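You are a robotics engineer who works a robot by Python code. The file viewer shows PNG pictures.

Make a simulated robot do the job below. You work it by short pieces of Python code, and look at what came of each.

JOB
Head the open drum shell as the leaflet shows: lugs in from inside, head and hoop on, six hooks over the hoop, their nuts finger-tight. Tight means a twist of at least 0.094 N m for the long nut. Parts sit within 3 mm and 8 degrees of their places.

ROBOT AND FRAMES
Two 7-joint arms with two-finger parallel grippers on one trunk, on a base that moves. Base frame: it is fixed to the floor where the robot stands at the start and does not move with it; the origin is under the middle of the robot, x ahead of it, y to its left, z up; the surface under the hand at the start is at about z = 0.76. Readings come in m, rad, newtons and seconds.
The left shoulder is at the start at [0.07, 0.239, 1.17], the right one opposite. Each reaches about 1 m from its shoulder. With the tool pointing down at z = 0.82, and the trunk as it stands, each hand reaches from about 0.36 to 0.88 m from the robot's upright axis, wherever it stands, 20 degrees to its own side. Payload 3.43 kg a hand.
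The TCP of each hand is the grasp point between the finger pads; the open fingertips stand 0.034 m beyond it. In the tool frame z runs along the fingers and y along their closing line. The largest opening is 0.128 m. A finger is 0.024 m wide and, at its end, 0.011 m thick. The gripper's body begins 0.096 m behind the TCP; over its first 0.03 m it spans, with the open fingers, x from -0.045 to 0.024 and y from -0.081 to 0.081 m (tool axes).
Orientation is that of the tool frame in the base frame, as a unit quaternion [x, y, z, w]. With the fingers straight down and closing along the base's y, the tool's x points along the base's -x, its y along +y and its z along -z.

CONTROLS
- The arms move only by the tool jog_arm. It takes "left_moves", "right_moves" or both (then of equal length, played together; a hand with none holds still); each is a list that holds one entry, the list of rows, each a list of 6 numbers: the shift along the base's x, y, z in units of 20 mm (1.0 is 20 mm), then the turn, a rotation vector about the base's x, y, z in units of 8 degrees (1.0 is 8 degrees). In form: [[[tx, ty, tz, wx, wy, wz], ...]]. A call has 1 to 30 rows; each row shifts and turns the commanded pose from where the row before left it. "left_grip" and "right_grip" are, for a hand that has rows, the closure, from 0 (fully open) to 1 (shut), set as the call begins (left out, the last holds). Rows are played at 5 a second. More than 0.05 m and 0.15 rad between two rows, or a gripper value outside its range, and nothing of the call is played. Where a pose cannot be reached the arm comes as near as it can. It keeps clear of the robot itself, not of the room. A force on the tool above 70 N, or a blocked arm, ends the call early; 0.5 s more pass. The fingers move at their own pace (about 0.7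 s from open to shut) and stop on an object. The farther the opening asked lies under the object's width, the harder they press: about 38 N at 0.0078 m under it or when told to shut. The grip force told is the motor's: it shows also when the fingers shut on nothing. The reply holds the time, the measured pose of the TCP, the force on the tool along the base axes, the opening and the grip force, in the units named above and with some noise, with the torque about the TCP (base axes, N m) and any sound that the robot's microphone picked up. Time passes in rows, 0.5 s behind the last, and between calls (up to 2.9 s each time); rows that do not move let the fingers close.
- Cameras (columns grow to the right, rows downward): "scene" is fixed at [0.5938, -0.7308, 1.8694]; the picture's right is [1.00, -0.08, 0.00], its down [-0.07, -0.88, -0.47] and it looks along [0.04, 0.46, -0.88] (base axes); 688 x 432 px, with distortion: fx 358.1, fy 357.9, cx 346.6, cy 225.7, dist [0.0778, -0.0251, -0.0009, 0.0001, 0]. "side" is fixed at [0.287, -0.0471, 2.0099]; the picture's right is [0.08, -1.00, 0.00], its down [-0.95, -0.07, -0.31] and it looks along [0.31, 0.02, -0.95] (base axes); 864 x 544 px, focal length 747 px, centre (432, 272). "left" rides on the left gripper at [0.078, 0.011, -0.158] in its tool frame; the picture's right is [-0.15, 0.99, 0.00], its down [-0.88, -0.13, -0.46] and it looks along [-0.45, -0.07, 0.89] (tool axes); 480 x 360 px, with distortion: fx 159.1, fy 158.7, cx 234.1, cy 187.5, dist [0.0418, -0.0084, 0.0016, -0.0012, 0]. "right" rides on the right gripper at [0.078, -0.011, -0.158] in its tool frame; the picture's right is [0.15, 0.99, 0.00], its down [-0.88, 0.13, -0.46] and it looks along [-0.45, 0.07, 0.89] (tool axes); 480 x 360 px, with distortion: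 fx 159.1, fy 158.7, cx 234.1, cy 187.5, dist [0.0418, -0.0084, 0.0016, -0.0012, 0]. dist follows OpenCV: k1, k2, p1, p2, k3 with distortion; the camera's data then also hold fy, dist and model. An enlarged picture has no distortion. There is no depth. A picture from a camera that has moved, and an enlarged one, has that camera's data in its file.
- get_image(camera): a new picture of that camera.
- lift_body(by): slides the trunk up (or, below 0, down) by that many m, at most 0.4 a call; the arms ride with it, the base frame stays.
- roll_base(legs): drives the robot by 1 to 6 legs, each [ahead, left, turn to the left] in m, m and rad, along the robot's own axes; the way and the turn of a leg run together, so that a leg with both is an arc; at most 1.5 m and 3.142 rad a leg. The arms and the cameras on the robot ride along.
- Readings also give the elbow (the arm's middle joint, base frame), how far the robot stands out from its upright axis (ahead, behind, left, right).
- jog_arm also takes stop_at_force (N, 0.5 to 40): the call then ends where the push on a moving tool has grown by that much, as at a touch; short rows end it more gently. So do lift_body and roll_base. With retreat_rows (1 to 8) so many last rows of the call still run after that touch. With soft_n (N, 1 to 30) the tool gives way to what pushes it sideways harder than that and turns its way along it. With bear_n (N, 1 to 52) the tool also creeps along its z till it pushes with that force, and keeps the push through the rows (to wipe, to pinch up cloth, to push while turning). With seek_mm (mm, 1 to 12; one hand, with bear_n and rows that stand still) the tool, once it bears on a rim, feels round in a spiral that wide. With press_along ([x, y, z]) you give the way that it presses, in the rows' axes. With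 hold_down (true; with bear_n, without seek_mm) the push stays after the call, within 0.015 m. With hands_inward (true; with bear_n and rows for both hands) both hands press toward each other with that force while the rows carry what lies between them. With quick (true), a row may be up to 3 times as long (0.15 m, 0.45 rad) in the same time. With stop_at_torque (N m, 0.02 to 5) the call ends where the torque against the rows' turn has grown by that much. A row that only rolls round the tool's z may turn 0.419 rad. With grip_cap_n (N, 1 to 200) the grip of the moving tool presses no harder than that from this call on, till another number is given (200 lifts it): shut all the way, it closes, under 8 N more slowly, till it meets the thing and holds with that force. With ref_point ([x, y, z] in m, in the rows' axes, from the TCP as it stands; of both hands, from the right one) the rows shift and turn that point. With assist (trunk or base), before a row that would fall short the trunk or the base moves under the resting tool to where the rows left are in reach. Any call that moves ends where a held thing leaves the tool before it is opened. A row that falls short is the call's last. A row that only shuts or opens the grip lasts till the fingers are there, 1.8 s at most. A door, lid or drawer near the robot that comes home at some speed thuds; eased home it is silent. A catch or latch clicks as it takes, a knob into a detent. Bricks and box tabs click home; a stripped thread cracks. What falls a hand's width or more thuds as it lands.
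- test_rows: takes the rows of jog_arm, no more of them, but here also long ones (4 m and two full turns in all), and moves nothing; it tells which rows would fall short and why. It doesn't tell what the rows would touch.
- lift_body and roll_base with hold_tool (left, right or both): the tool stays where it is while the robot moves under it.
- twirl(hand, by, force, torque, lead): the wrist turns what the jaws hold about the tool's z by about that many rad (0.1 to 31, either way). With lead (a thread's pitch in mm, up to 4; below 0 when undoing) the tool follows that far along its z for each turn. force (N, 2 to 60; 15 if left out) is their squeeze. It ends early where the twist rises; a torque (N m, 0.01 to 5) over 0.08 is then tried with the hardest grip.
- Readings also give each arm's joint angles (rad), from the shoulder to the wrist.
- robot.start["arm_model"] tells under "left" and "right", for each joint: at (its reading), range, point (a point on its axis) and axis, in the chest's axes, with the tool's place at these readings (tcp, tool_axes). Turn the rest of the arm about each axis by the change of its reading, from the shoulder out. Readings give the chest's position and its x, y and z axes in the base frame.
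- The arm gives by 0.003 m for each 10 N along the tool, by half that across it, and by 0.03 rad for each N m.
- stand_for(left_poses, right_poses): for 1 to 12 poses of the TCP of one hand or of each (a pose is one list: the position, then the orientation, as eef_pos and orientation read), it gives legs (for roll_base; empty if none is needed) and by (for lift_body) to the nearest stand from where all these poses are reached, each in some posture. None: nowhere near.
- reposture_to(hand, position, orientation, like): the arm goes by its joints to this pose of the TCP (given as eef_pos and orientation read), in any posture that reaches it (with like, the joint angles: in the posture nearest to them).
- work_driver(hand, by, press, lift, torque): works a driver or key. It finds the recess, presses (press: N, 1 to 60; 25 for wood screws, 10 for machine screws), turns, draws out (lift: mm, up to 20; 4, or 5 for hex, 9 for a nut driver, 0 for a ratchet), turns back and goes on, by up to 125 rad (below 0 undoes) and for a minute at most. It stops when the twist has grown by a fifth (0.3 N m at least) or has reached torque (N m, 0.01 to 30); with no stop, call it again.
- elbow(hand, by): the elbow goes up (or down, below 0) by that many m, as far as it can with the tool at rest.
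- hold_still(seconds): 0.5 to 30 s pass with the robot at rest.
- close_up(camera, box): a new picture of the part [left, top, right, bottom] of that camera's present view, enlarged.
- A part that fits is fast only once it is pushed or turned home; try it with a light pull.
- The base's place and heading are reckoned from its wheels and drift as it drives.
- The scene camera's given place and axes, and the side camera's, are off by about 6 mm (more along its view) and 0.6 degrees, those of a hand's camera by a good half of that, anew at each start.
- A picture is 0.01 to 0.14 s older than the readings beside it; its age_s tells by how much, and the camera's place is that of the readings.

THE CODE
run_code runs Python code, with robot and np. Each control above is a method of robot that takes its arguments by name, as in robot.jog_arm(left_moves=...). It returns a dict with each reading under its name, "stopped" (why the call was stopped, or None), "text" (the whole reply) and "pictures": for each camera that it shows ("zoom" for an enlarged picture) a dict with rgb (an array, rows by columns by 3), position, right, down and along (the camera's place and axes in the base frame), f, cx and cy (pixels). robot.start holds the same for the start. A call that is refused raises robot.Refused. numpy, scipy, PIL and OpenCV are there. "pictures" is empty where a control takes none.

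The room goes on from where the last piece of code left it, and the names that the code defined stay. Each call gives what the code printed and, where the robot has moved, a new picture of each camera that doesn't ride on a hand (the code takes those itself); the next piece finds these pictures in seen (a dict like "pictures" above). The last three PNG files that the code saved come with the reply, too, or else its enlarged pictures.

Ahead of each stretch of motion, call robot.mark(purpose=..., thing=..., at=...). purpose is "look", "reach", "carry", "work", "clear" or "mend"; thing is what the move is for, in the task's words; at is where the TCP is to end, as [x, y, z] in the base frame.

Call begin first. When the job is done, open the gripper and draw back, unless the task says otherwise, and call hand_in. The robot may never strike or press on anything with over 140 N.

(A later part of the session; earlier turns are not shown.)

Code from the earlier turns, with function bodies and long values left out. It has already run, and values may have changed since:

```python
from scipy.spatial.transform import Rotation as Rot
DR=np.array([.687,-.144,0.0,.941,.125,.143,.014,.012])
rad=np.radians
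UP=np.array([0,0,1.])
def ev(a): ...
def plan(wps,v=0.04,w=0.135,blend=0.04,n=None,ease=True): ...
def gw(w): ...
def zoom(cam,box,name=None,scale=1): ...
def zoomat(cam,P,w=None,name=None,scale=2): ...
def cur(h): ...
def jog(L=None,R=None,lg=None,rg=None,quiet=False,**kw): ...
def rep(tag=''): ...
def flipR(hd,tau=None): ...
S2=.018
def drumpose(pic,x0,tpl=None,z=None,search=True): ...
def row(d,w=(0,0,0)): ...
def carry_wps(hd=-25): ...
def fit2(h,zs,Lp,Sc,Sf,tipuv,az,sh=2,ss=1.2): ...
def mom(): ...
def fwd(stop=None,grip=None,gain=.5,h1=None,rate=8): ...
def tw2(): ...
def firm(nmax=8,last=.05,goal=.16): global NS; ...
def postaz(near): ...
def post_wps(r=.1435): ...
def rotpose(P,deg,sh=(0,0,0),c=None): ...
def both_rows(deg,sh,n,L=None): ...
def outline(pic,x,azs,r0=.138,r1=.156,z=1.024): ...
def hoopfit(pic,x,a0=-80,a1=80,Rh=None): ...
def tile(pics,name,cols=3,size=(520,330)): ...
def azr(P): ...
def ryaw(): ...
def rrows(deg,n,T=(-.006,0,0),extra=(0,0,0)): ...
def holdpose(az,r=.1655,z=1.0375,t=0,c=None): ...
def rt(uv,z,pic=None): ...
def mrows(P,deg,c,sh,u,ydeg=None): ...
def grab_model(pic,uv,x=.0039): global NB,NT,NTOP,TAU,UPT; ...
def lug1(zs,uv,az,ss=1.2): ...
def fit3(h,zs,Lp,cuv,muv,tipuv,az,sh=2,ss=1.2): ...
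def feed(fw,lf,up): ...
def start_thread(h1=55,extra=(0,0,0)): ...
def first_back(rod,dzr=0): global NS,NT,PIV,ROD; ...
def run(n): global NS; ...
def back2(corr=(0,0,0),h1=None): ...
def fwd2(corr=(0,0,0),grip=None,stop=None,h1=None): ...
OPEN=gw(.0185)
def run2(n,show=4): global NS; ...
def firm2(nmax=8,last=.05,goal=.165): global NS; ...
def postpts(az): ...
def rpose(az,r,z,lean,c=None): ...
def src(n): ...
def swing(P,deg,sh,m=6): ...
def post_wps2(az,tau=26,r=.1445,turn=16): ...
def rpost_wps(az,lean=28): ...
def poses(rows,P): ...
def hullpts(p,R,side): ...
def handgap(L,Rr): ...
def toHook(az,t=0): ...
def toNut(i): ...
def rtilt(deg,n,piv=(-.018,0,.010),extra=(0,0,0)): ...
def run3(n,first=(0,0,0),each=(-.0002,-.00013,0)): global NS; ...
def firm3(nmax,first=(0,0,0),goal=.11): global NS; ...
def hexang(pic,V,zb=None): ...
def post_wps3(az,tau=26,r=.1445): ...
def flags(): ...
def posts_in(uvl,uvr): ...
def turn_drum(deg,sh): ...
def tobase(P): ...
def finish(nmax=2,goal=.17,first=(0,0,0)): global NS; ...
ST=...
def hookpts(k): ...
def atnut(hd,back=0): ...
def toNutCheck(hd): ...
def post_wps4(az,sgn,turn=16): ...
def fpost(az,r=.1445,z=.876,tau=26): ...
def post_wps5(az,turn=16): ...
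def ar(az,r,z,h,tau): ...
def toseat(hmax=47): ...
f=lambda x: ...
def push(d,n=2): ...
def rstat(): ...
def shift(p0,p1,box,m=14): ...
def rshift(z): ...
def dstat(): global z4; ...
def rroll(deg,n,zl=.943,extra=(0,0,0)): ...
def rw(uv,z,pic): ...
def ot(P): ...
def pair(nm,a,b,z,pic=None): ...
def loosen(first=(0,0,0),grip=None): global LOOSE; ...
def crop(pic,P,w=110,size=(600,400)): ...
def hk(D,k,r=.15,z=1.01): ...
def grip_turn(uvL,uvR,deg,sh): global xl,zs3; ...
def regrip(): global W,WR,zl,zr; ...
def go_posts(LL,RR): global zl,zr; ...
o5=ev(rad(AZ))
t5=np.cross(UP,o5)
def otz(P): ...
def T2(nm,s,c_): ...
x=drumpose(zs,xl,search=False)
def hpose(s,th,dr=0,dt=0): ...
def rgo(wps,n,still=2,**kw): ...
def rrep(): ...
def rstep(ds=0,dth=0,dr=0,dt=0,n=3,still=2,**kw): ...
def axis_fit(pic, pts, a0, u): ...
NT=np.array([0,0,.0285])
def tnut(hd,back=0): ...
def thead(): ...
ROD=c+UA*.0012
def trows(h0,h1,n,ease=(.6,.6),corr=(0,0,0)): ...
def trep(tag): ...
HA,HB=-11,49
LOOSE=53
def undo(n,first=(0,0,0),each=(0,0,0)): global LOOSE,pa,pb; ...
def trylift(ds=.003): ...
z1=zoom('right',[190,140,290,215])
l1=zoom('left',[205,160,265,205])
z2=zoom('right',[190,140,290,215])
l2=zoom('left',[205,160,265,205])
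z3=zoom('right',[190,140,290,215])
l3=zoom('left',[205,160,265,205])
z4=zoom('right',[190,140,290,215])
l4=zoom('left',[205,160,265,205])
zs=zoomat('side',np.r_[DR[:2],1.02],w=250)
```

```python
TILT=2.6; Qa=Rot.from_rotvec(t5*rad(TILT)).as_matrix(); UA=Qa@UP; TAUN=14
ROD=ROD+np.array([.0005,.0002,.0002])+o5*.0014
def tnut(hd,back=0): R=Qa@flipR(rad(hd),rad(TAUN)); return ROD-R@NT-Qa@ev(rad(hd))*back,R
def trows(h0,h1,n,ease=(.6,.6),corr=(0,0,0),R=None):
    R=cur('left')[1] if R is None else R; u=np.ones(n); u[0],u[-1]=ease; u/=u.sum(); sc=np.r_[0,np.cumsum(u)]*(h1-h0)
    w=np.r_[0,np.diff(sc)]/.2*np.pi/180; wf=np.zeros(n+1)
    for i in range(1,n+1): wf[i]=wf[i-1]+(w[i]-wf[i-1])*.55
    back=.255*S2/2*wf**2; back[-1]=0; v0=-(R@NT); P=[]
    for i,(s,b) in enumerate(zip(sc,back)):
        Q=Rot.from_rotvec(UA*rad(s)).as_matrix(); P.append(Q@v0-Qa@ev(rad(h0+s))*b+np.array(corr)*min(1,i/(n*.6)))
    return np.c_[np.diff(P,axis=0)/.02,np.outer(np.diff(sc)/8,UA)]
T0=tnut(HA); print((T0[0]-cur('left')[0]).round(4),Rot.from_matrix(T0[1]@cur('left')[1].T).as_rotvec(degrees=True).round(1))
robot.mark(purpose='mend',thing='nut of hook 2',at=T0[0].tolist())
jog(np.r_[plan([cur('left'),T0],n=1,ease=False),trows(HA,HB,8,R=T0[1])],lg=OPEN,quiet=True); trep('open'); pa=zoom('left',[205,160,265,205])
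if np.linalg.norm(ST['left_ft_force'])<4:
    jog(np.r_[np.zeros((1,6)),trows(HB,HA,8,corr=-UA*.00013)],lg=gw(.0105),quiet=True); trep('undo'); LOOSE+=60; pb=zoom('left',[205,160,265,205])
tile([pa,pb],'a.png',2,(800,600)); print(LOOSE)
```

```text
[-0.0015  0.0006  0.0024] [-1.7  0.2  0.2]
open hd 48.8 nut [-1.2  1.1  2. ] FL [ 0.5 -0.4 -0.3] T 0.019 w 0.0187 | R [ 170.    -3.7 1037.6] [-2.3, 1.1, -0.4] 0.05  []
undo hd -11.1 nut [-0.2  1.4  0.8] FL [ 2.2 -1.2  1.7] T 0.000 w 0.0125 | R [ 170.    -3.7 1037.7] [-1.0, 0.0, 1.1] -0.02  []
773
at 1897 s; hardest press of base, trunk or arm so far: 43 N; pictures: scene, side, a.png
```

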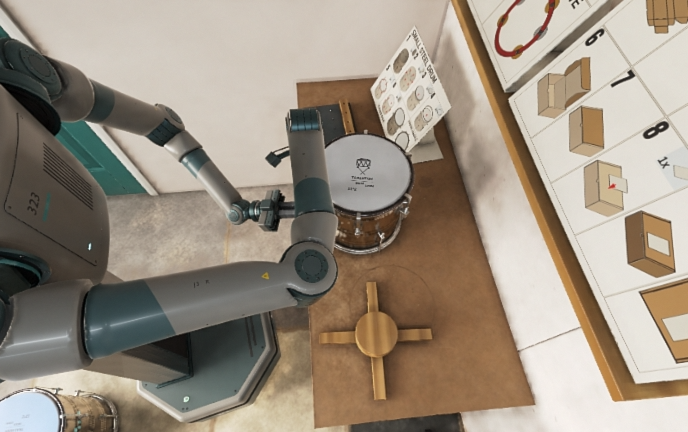

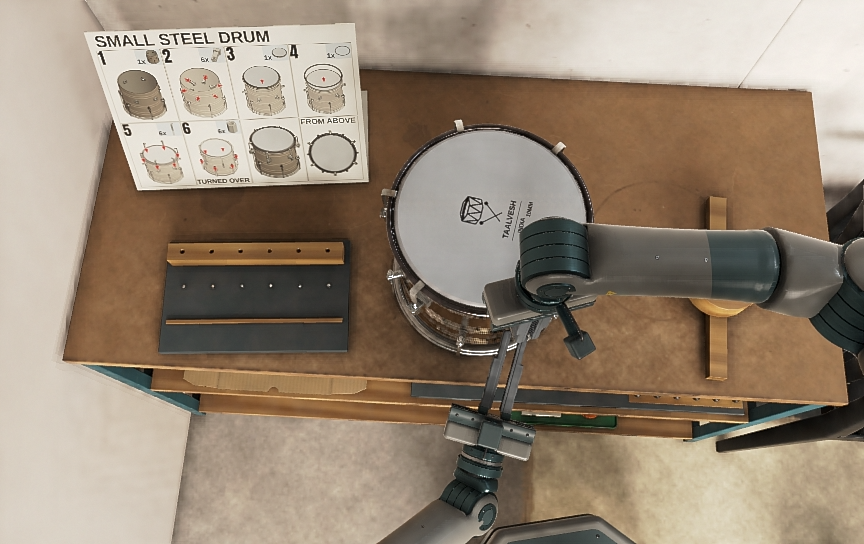

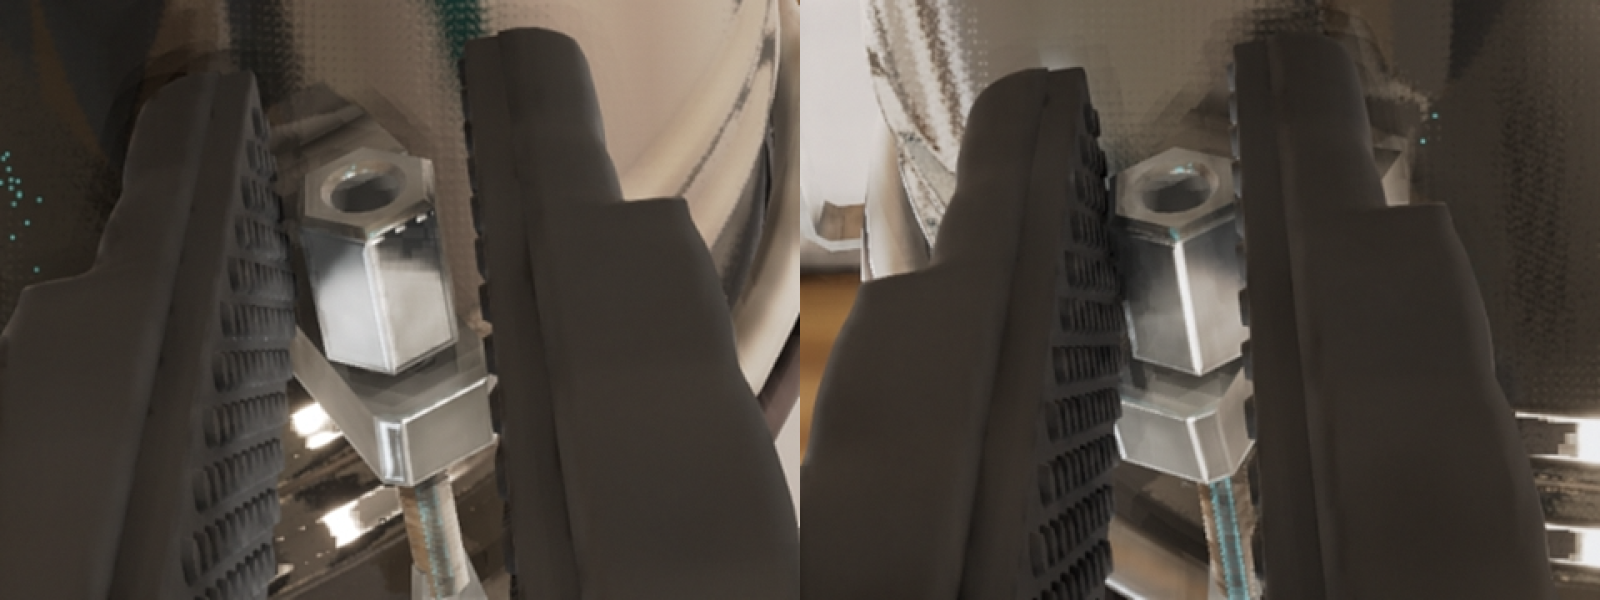

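```python
undo(3,first=(.0004,-.0005,-.0005),each=(0,-.0001,0))
robot.mark(purpose='mend',thing='hook 2',at=(cur('right')[0]-o5*.004).tolist())
trylift(.0012)
z1=zoom('right',[190,140,290,215]); l1=zoom('left',[205,160,265,205])
rstep(ds=.0002,dth=0,dr=-.004,n=6,still=2,stop_at_force=4); print(ST['left_ft_force'])
z2=zoom('right',[190,140,290,215]); l2=zoom('left',[205,160,265,205])
zs=zoomat('side',np.r_[DR[:2],1.02],w=250); x1=drumpose(zs,x,search=False)
tile([z1,z2,l1,l2],'a.png',2,(800,600))
```

```text
open hd 49.1 nut [ 0.4  1.4 -0.7] FL [-0.7  0.1 -0.8] T -0.036 w 0.0189 | R [ 170.    -3.7 1037.7] [-0.1, 1.3, -1.0] 0.02  []
undo hd -11.2 nut [-0.4 -0.3 -0.5] FL [ 2.6 -2.1 -0.1] T 0.051 w 0.0129 | R [ 170.1   -3.6 1037.8] [-1.0, 0.6, 0.8] -0.05  []
open hd 48.9 nut [ 0.6 -0.7 -0.3] FL [ 0.2 -0.1 -0.2] T -0.014 w 0.019 | R [ 170.1   -3.6 1037.8] [-0.6, 1.3, 0.5] 0.09  []
undo hd -11.3 nut [ 0.7 -0.  -1.9] FL [ 1.1 -2.4  3.3] T 0.006 w 0.0129 | R [ 170.4   -4.3 1037.7] [-0.5, 0.1, -0.8] -0.06  []
open hd 49.3 nut [-2.2  2.1 -1.4] FL [-0.4 -0.1  0.8] T 0.003 w 0.0188 | R [ 170.3   -3.7 1037.7] [-0.5, 0.9, -0.6] 0.05  []
undo hd -11.1 nut [-0.4  0.3 -0.2] FL [ 1.3 -2.2  0.9] T 0.019 w 0.0129 | R [ 169.8   -2.9 1039.4] [-1.6, 2.0, -0.9] -0.01  []
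loosened 953 15.883333333333333
tilt -2.8 roll 0.2 yaw -0.3 s 30.0 dr 5.8 dt 2.0 tcp [ 169.9   -1.9 1039.4] F out,t,z [-0.2 -0.2 -2.7] [0.01, 0.05, 0.0] w 0.0092 (None, [])
  L [-0.1, -0.3, -0.4]
tilt -3.3 roll 0.2 yaw -0.2 s 29.6 dr 5.7 dt 2.0 tcp [ 169.    -1.9 1039. ] F out,t,z [ 3.5 -0.5 -2.2] [-0.11, 0.26, 0.0] w 0.0092 (None, [])
[0.0, 0.3, 0.4]
drum [ 0.7006 -0.1076] deg -640.62 corr 0.99
at 1916 s; hardest press of base, trunk or arm so far: 43 N; pictures: scene, side, a.png
```

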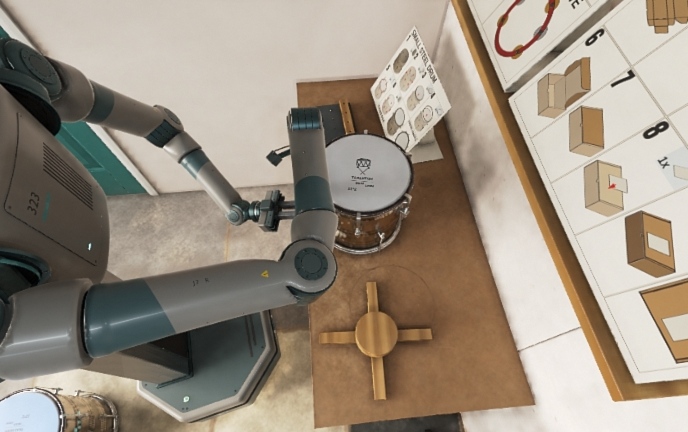

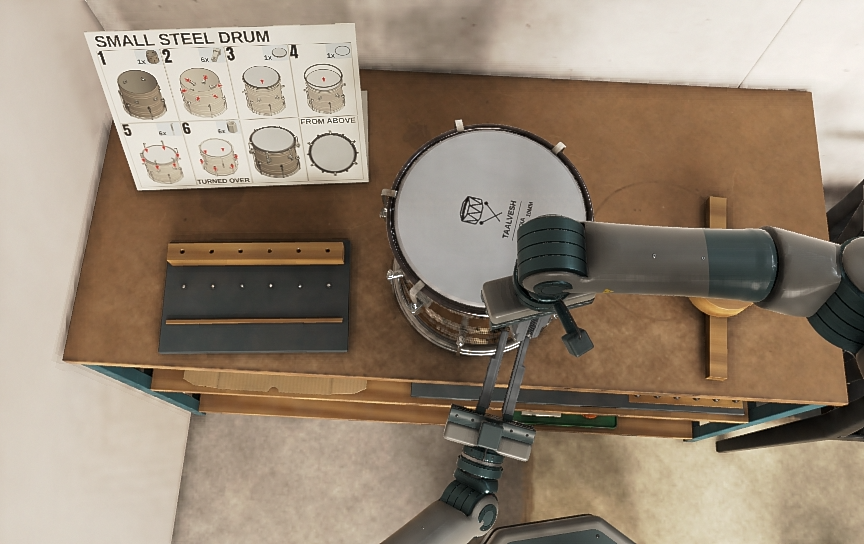

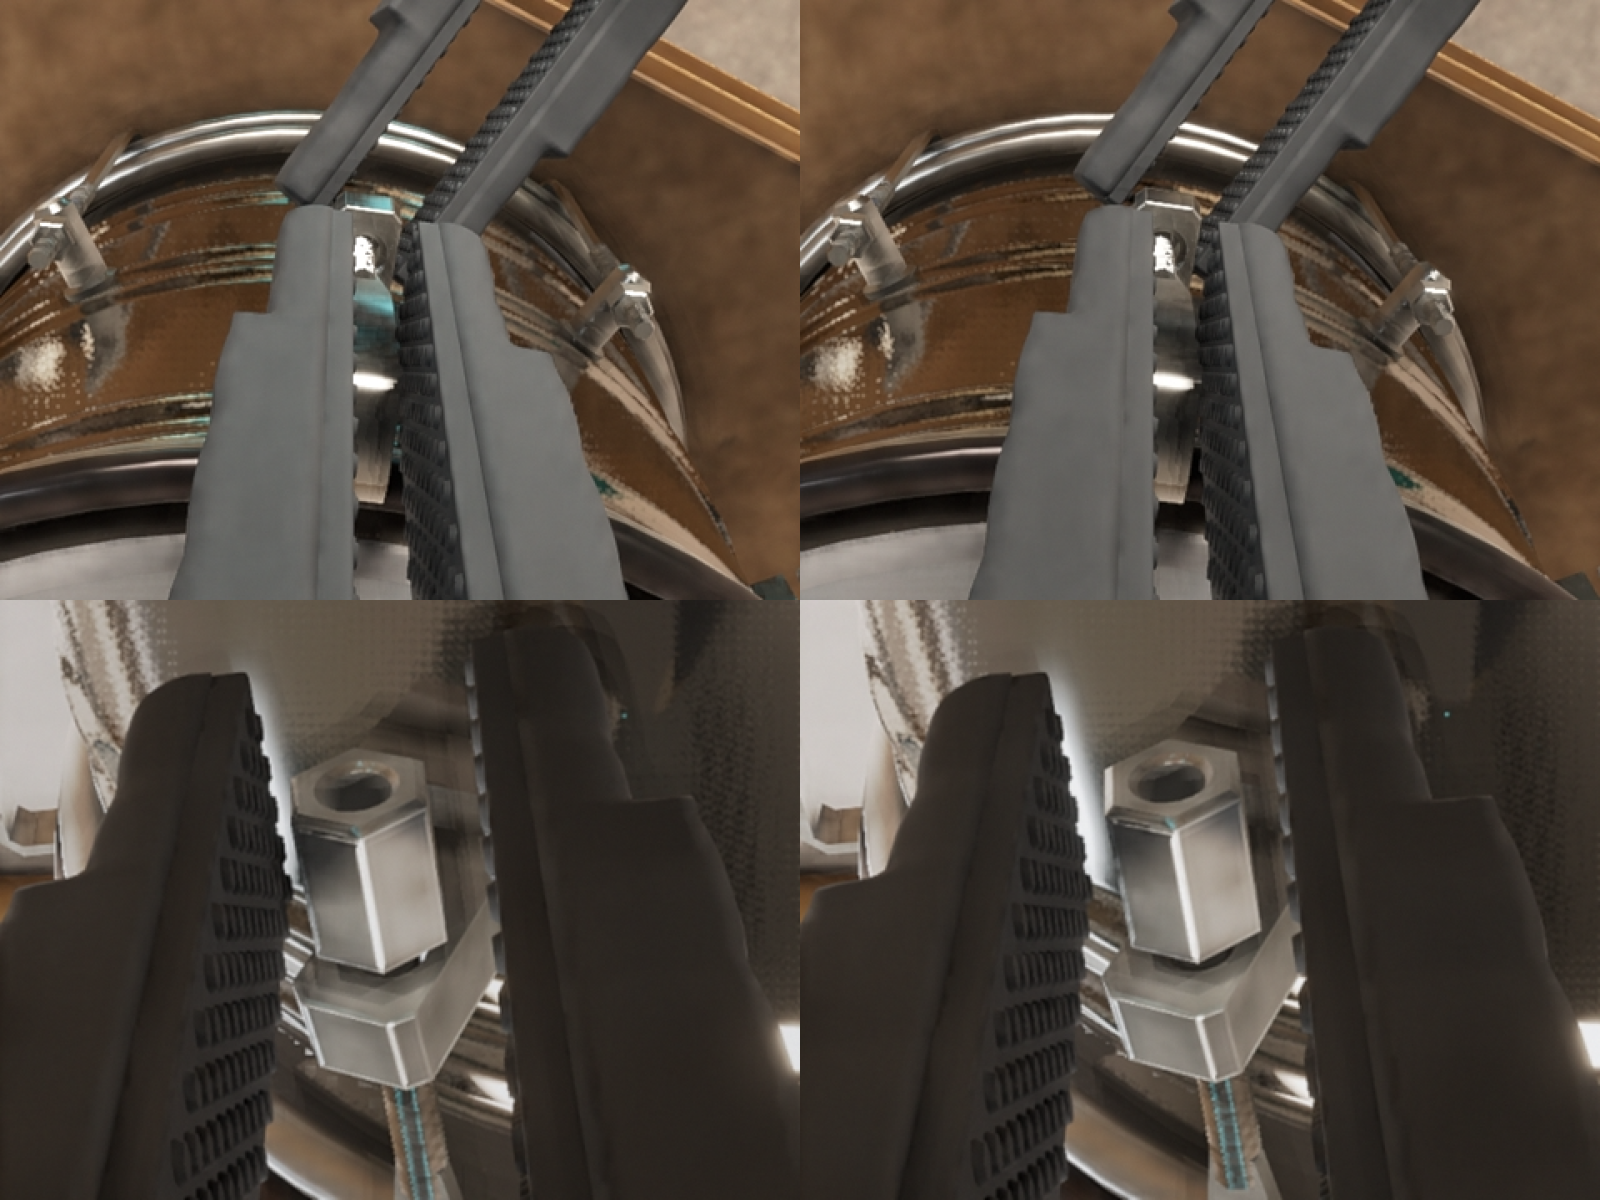

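```python
rstep(ds=0,dth=-2.4,dr=.0033,n=6,still=2,stop_at_force=8); print(ST['left_ft_force'])
z3=zoom('right',[190,140,290,215]); l3=zoom('left',[205,160,265,205])
tile([z2,z3,l2,l3],'a.png',2,(800,600))
```

```text
tilt -5.1 roll -0.0 yaw -0.3 s 30.1 dr 6.0 dt 0.6 tcp [ 166.2   -2.9 1039.8] F out,t,z [-0.1  0.3 -2.7] [-0.04, 0.0, 0.01] w 0.0092 (None, [])
[-0.3, 0.2, -0.5]
at 1917 s; hardest press of base, trunk or arm so far: 43 N; pictures: scene, side, a.png
```

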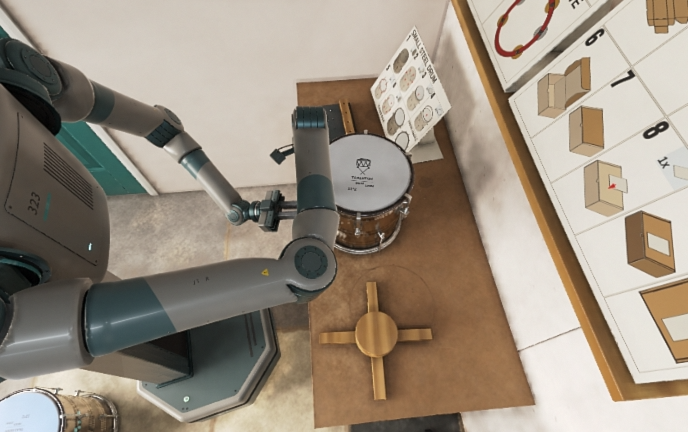

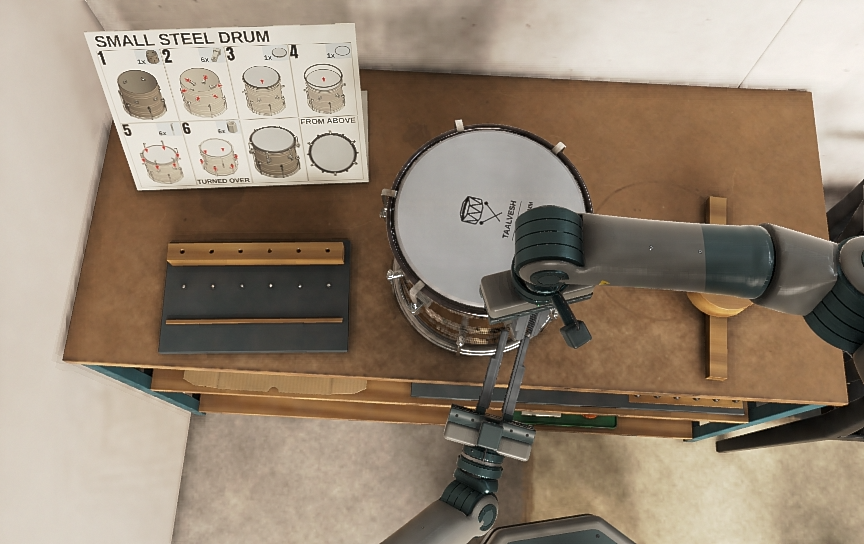

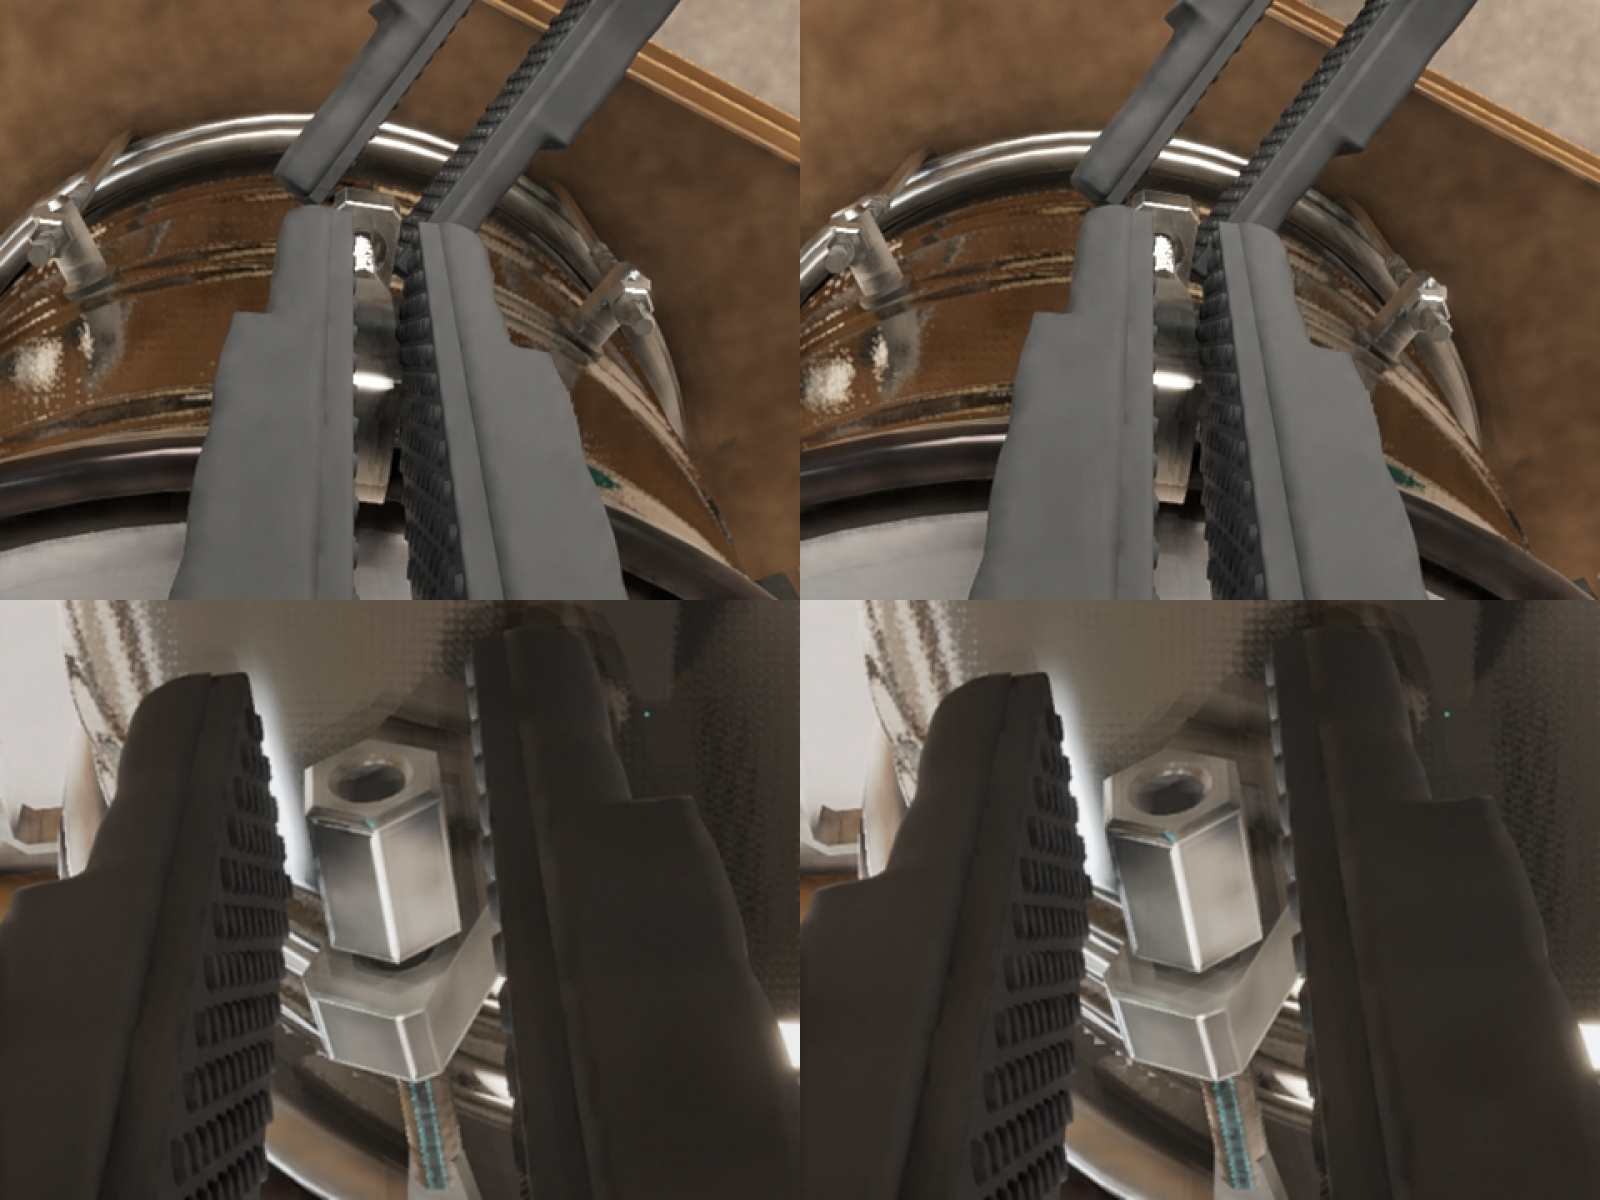

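```python
rstep(ds=-.0018,dth=-1.0,dr=.0008,n=4,still=2,stop_at_force=8); print(ST['left_ft_force'])
z4=zoom('right',[190,140,290,215]); l4=zoom('left',[205,160,265,205])
tile([z3,z4,l3,l4],'a.png',2,(800,600))
```

```text
tilt -6.3 roll 0.1 yaw -0.3 s 28.5 dr 7.1 dt 1.8 tcp [ 165.4   -2.  1038.4] F out,t,z [-1.6  0.1  0.1] [0.01, -0.02, -0.01] w 0.0092 (None, [])
[-1.1, 0.4, 0.3]
at 1919 s; hardest press of base, trunk or arm so far: 43 N; pictures: scene, side, a.png
```

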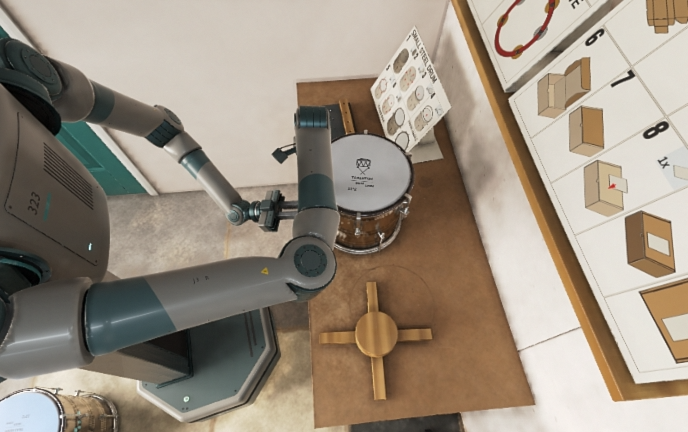

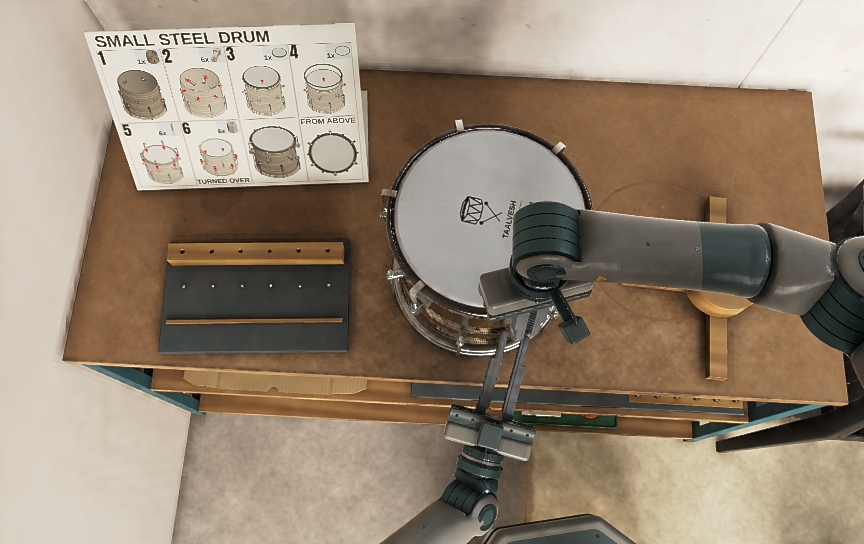

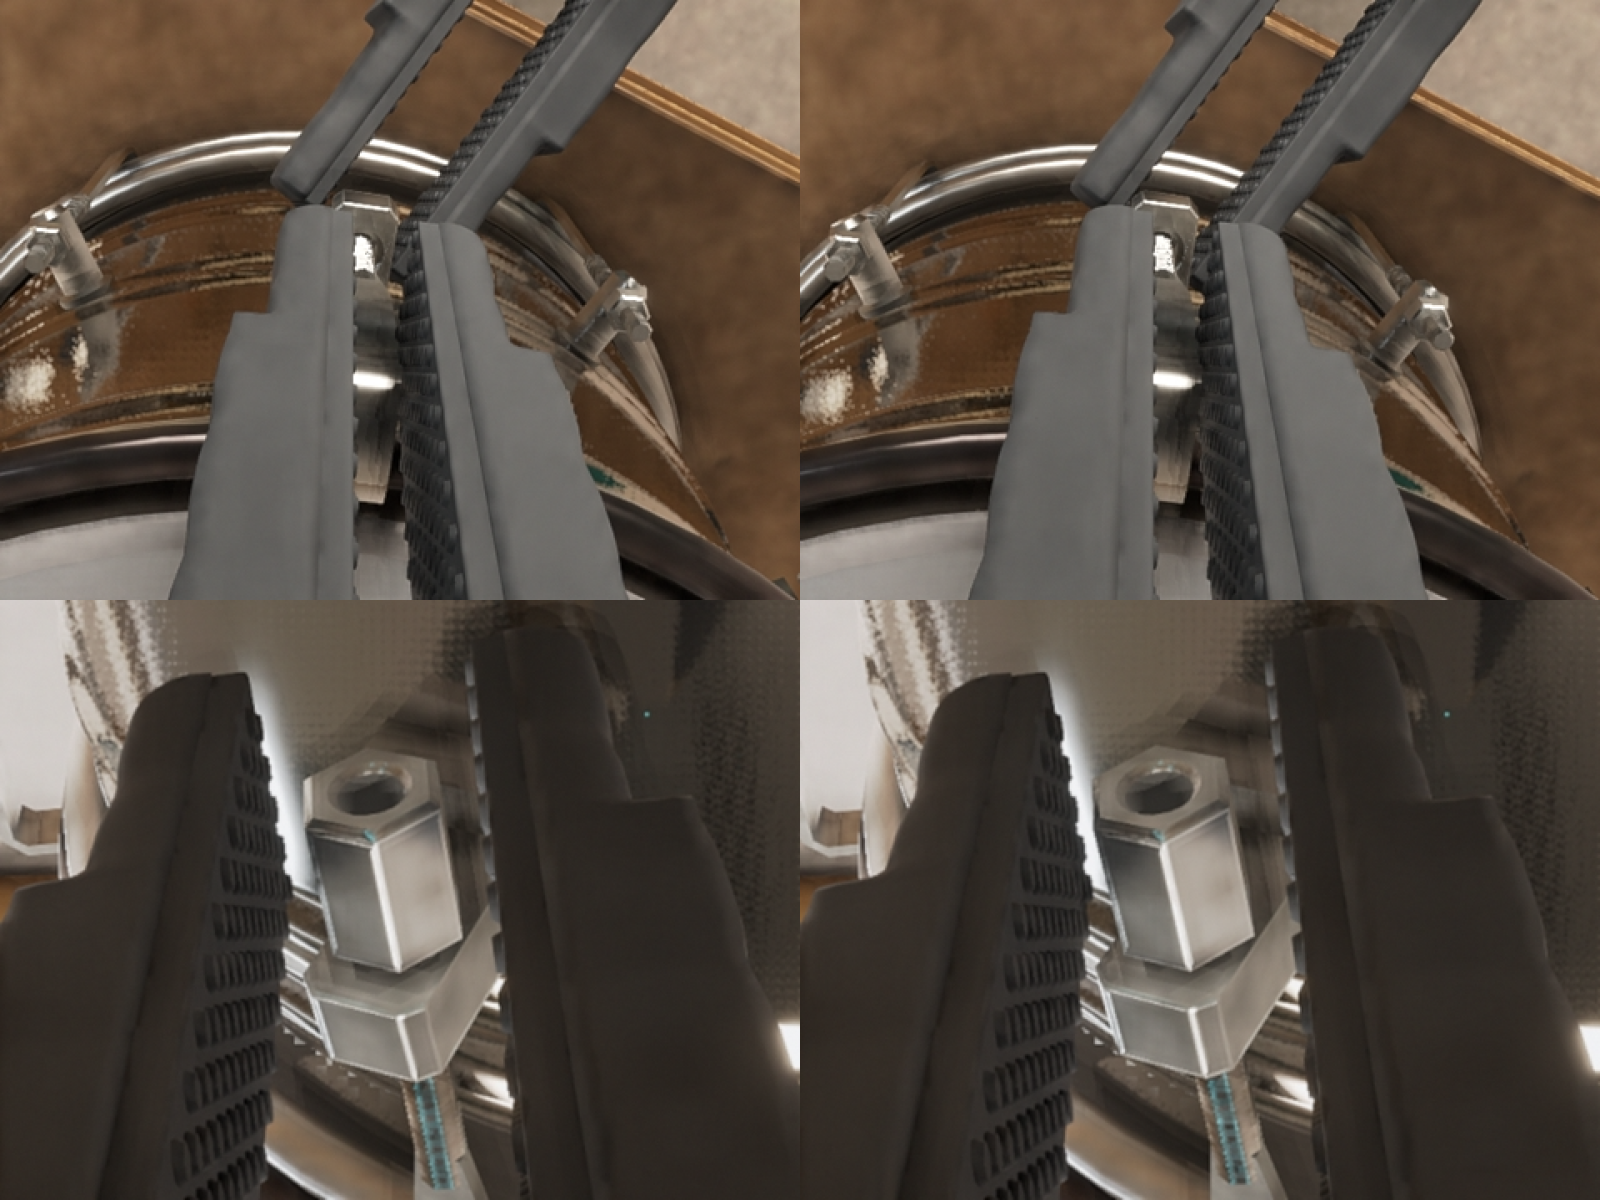

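```python
p,R=cur('left'); ROD=p+R@NT-R[:,1]*.0014-UP*.0006; print(otz(ROD))
T0=atnut(HA); print((T0[0]-p).round(4),Rot.from_matrix(T0[1]@R.T).as_rotvec(degrees=True).round(1))
robot.mark(purpose='mend',thing='nut of hook 2',at=atnut(HB)[0].tolist())
jog(plan([cur('left'),T0],n=2,ease=False),np.tile(row(-UP*.0005),(2,1)),lg=OPEN,quiet=True); HOLD=cur('right'); rep('square'); la=zoom('left',[205,160,265,205])
TIGHT=0
def runup(n,first=(0,0,0),each=(-.0001,-.0001,.0001),grip=None):
    global TIGHT,pa,pb
    for i in range(n):
        fwd2(grip=grip); TIGHT+=60; pb=zoom('left',[205,160,265,205])
        if ST['left_gripper_width']>.0138 or 'leant' in ST['text'] or -mom()[2]>.16 or np.linalg.norm(ST['left_ft_force'])>6 or ST['stopped']: print('halt'); break
        back2(corr=np.array(each)+(np.array(first) if i==0 else 0)); pa=zoom('left',[205,160,265,205])
        if np.linalg.norm(ST['left_ft_force'])>4: print('halt'); break
    print('tightened',TIGHT,'of',LOOSE)
if np.linalg.norm(ST['left_ft_force'])<3: runup(3)
zb=zoom('right',[190,140,290,215]); tile([la,pb,pa,zb],'a.png',2,(800,600))
```

```text
[157.7  -1.3 919. ]
[-0.0003 -0.0014 -0.0005] [-1.3  0.6 -0.4]
square hd -11.2 nut [ 0.3  1.6 -0.4] FL [-0.3  0.5  0. ] Tz -0.012 w 0.0191 | R [0. 0. 0.] [2.6, -0.4, 0.4] -0.03  []
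fwd hd 48.9 nut [-1.6  1.6 -1.1] FL [2.4 1.2 1.1] Tz 0.008 w 0.013 | R [ 1.4 -0.1 -0.6] [1.6, 1.5, 2.6] 0.03  []
back hd -11.3 nut [-2.  -0.7  0.5] FL [ 0.4 -0.6  0.4] Tz -0.016 w 0.0191 | R [ 1.3  0.1 -0.8] [2.3, 0.3, 2.5] 0.01  []
fwd hd 48.9 nut [-1.9 -1.7  0.6] FL [-2.9 -0.9  0.3] Tz -0.034 w 0.013 | R [ 0.  -0.2 -0.6] [1.2, 1.4, 1.2] 0.0  []
back hd -11.2 nut [-2.8 -0.6  0.4] FL [ 1.   0.3 -0.6] Tz -0.033 w 0.0191 | R [ 0.9  0.2 -0.5] [1.5, -0.1, 2.5] -0.03  []
fwd hd 48.6 nut [-1.7 -0.7 -0. ] FL [-0.1  0.1 -0.9] Tz 0.006 w 0.0128 | R [ 1.4 -0.3  0. ] [1.9, 0.5, 2.6] -0.03  []
back hd -11.3 nut [-0.4  0.7  0.6] FL [-0.2  0.6  0.4] Tz -0.015 w 0.0191 | R [ 0.4  0.4 -0.9] [0.9, -0.1, 2.7] -0.05  []
tightened 180 of 953
at 1935 s; hardest press of base, trunk or arm so far: 43 N; pictures: scene, side, a.png
```

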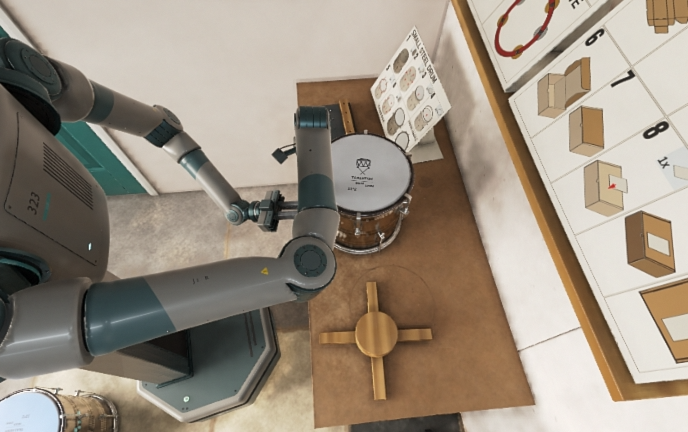

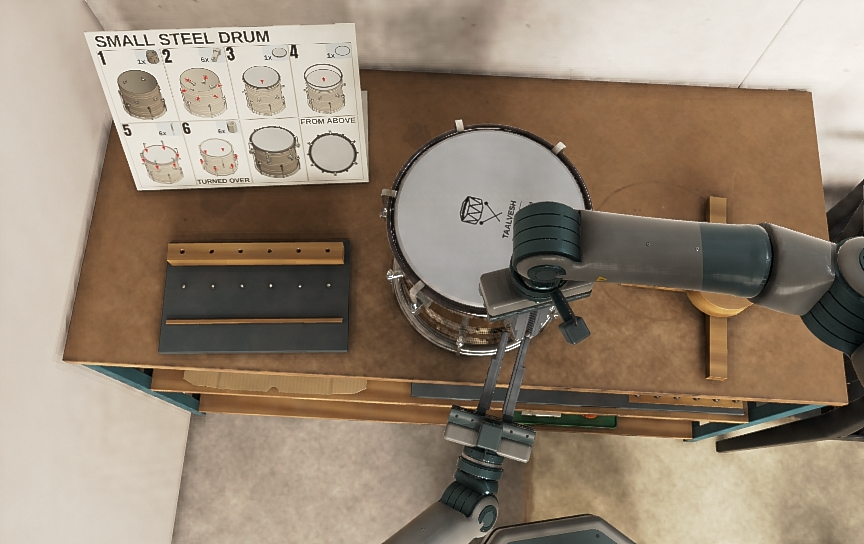

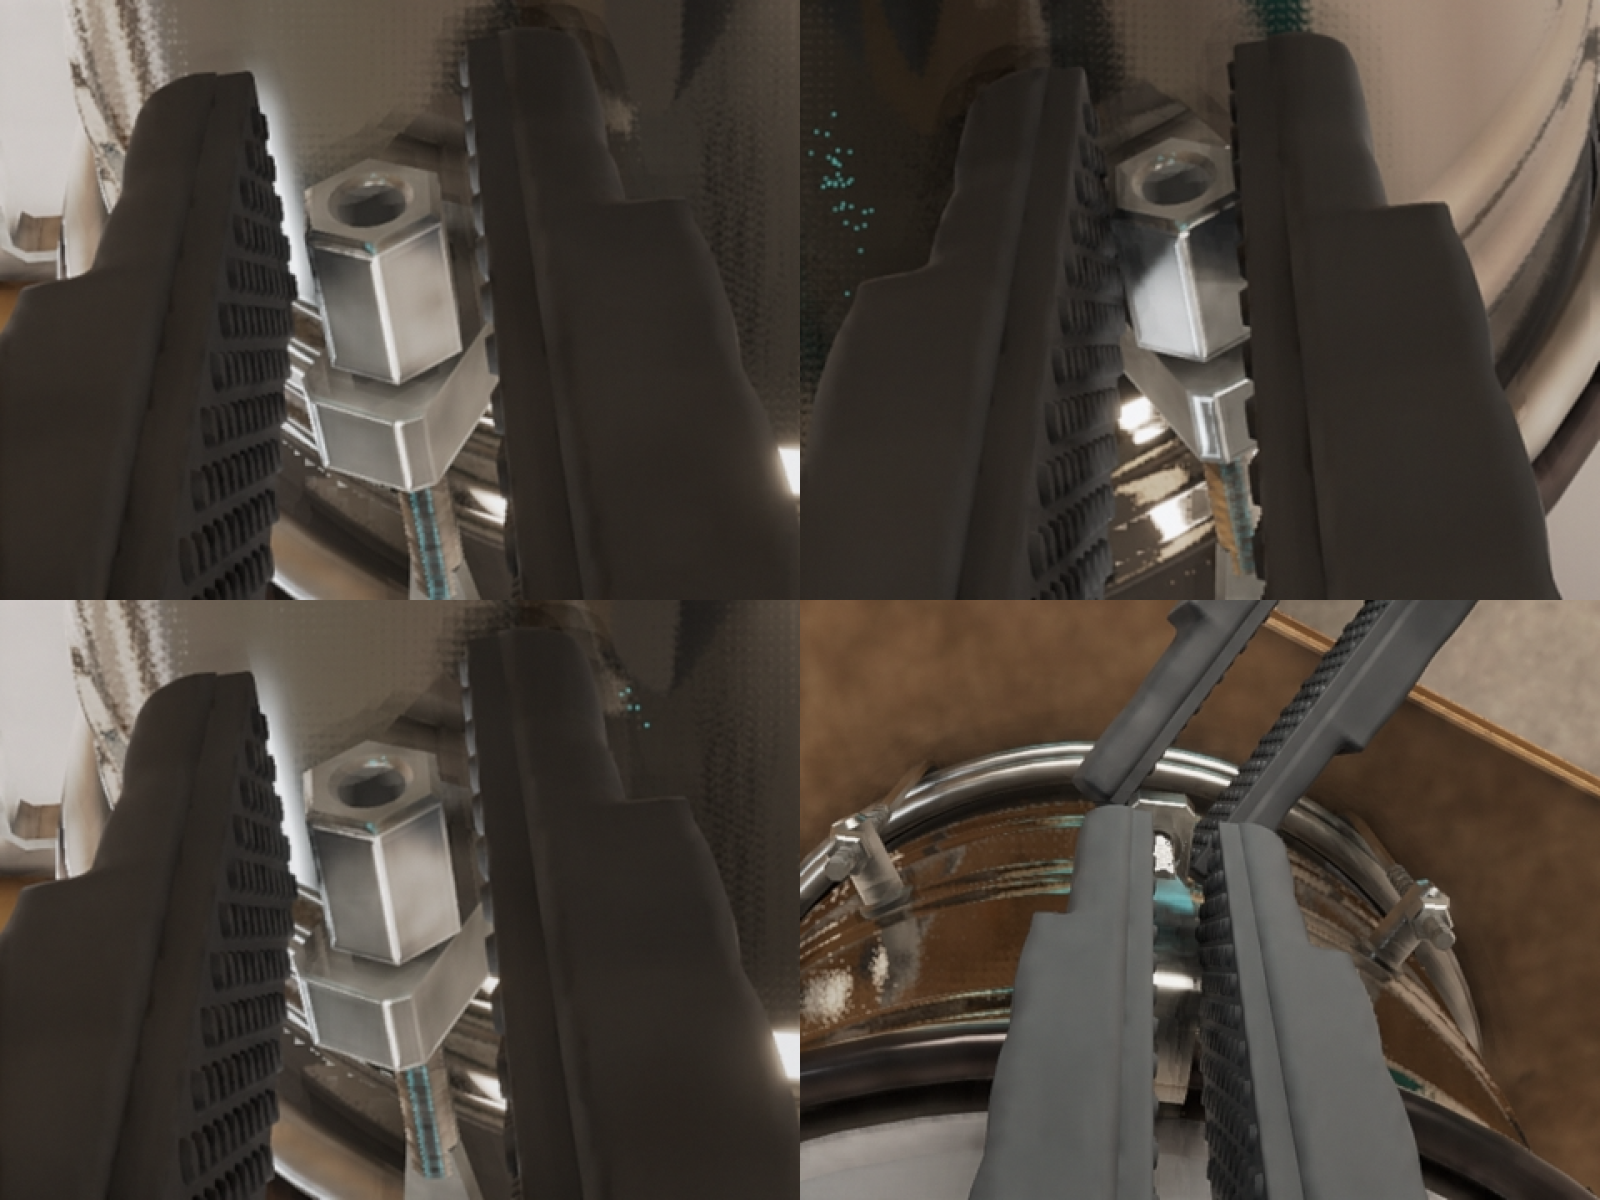

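```python
runup(7,each=(-.00005,-.0001,.00005))
zb=zoom('right',[190,140,290,215]); tile([la,pb,pa,zb],'a.png',2,(800,600))
```

```text
fwd hd 48.6 nut [-1.8 -1.4  1.1] FL [0.9 0.4 1.2] Tz -0.009 w 0.0127 | R [ 0.9 -0.6 -0.8] [1.5, 0.1, 2.3] 0.02  []
back hd -11.4 nut [-1.   0.3 -0.3] FL [-0.4 -0.6  0.1] Tz -0.002 w 0.0189 | R [ 1.8 -0.2 -0.7] [2.4, -0.2, 2.6] -0.02  []
fwd hd 48.7 nut [-1.9 -0.9  0.3] FL [-0.1  0.1 -0.5] Tz -0.004 w 0.0129 | R [ 1.6 -0.2 -0.4] [1.1, -0.9, 2.6] 0.01  []
back hd -11.2 nut [-2.  -1.3  1. ] FL [ 0.3 -0.4  0. ] Tz -0.011 w 0.0189 | R [ 0.3  0.  -0.9] [1.9, 0.6, 2.9] -0.03  []
fwd hd 48.7 nut [-1.2 -0.4  0.1] FL [0.2 1.9 0.7] Tz 0.020 w 0.0127 | R [ 0.3 -0.4 -0.9] [4.2, 0.0, 0.4] 0.02  []
back hd -11.1 nut [-1.2 -0.5  0.3] FL [ 0.3 -0.5 -0.5] Tz 0.062 w 0.0188 | R [ 0.3 -0.2 -0.9] [4.3, 0.0, -0.7] -0.04  []
fwd hd 48.6 nut [-2.  -1.2  0.9] FL [0.2 0.8 1.4] Tz 0.030 w 0.0127 | R [ 0.3 -0.5 -0.9] [2.6, 1.6, 1.1] 0.01  []
back hd -11.1 nut [-2.  -0.4  0. ] FL [0.3 0.2 0.5] Tz -0.017 w 0.0189 | R [ 0.2  0.  -1. ] [2.6, 0.9, 0.1] -0.01  []
fwd hd 48.4 nut [-1.2 -0.7  0.1] FL [-1.   0.3  0.1] Tz -0.066 w 0.0128 | R [ 1.3  0.5 -0.8] [4.1, 2.0, 0.6] 0.0  []
back hd -11.3 nut [-2.2 -0.2 -0. ] FL [-0.2  0.1  0.3] Tz -0.002 w 0.0188 | R [ 1.   0.2 -1. ] [3.8, 0.5, 0.5] -0.03  []
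fwd hd 49.0 nut [-1.   0.1  0. ] FL [0.5 1.9 1.8] Tz -0.004 w 0.0126 | R [ 1.  -0.2 -1. ] [3.5, 0.9, -0.2] 0.04  []
back hd -11.2 nut [-0.9 -2.1  0.2] FL [ 0.3 -0.5  0.2] Tz 0.012 w 0.019 | R [ 1.  -0.1 -1. ] [4.2, 0.3, 0.8] -0.07  []
fwd hd 48.8 nut [-1.2 -0.7  0.8] FL [ 0.2  0.5 -0.5] Tz 0.035 w 0.0128 | R [ 1.  -0.1 -1. ] [3.6, 1.2, 0.2] 0.06  []
back hd -11.3 nut [-1.4 -1.8  0.9] FL [-0.5 -0.2  0. ] Tz 0.018 w 0.0189 | R [ 1.  -0.1 -1.1] [4.1, 0.1, 0.6] -0.06  []
tightened 600 of 953
at 1968 s; hardest press of base, trunk or arm so far: 43 N; pictures: scene, side, a.png
```

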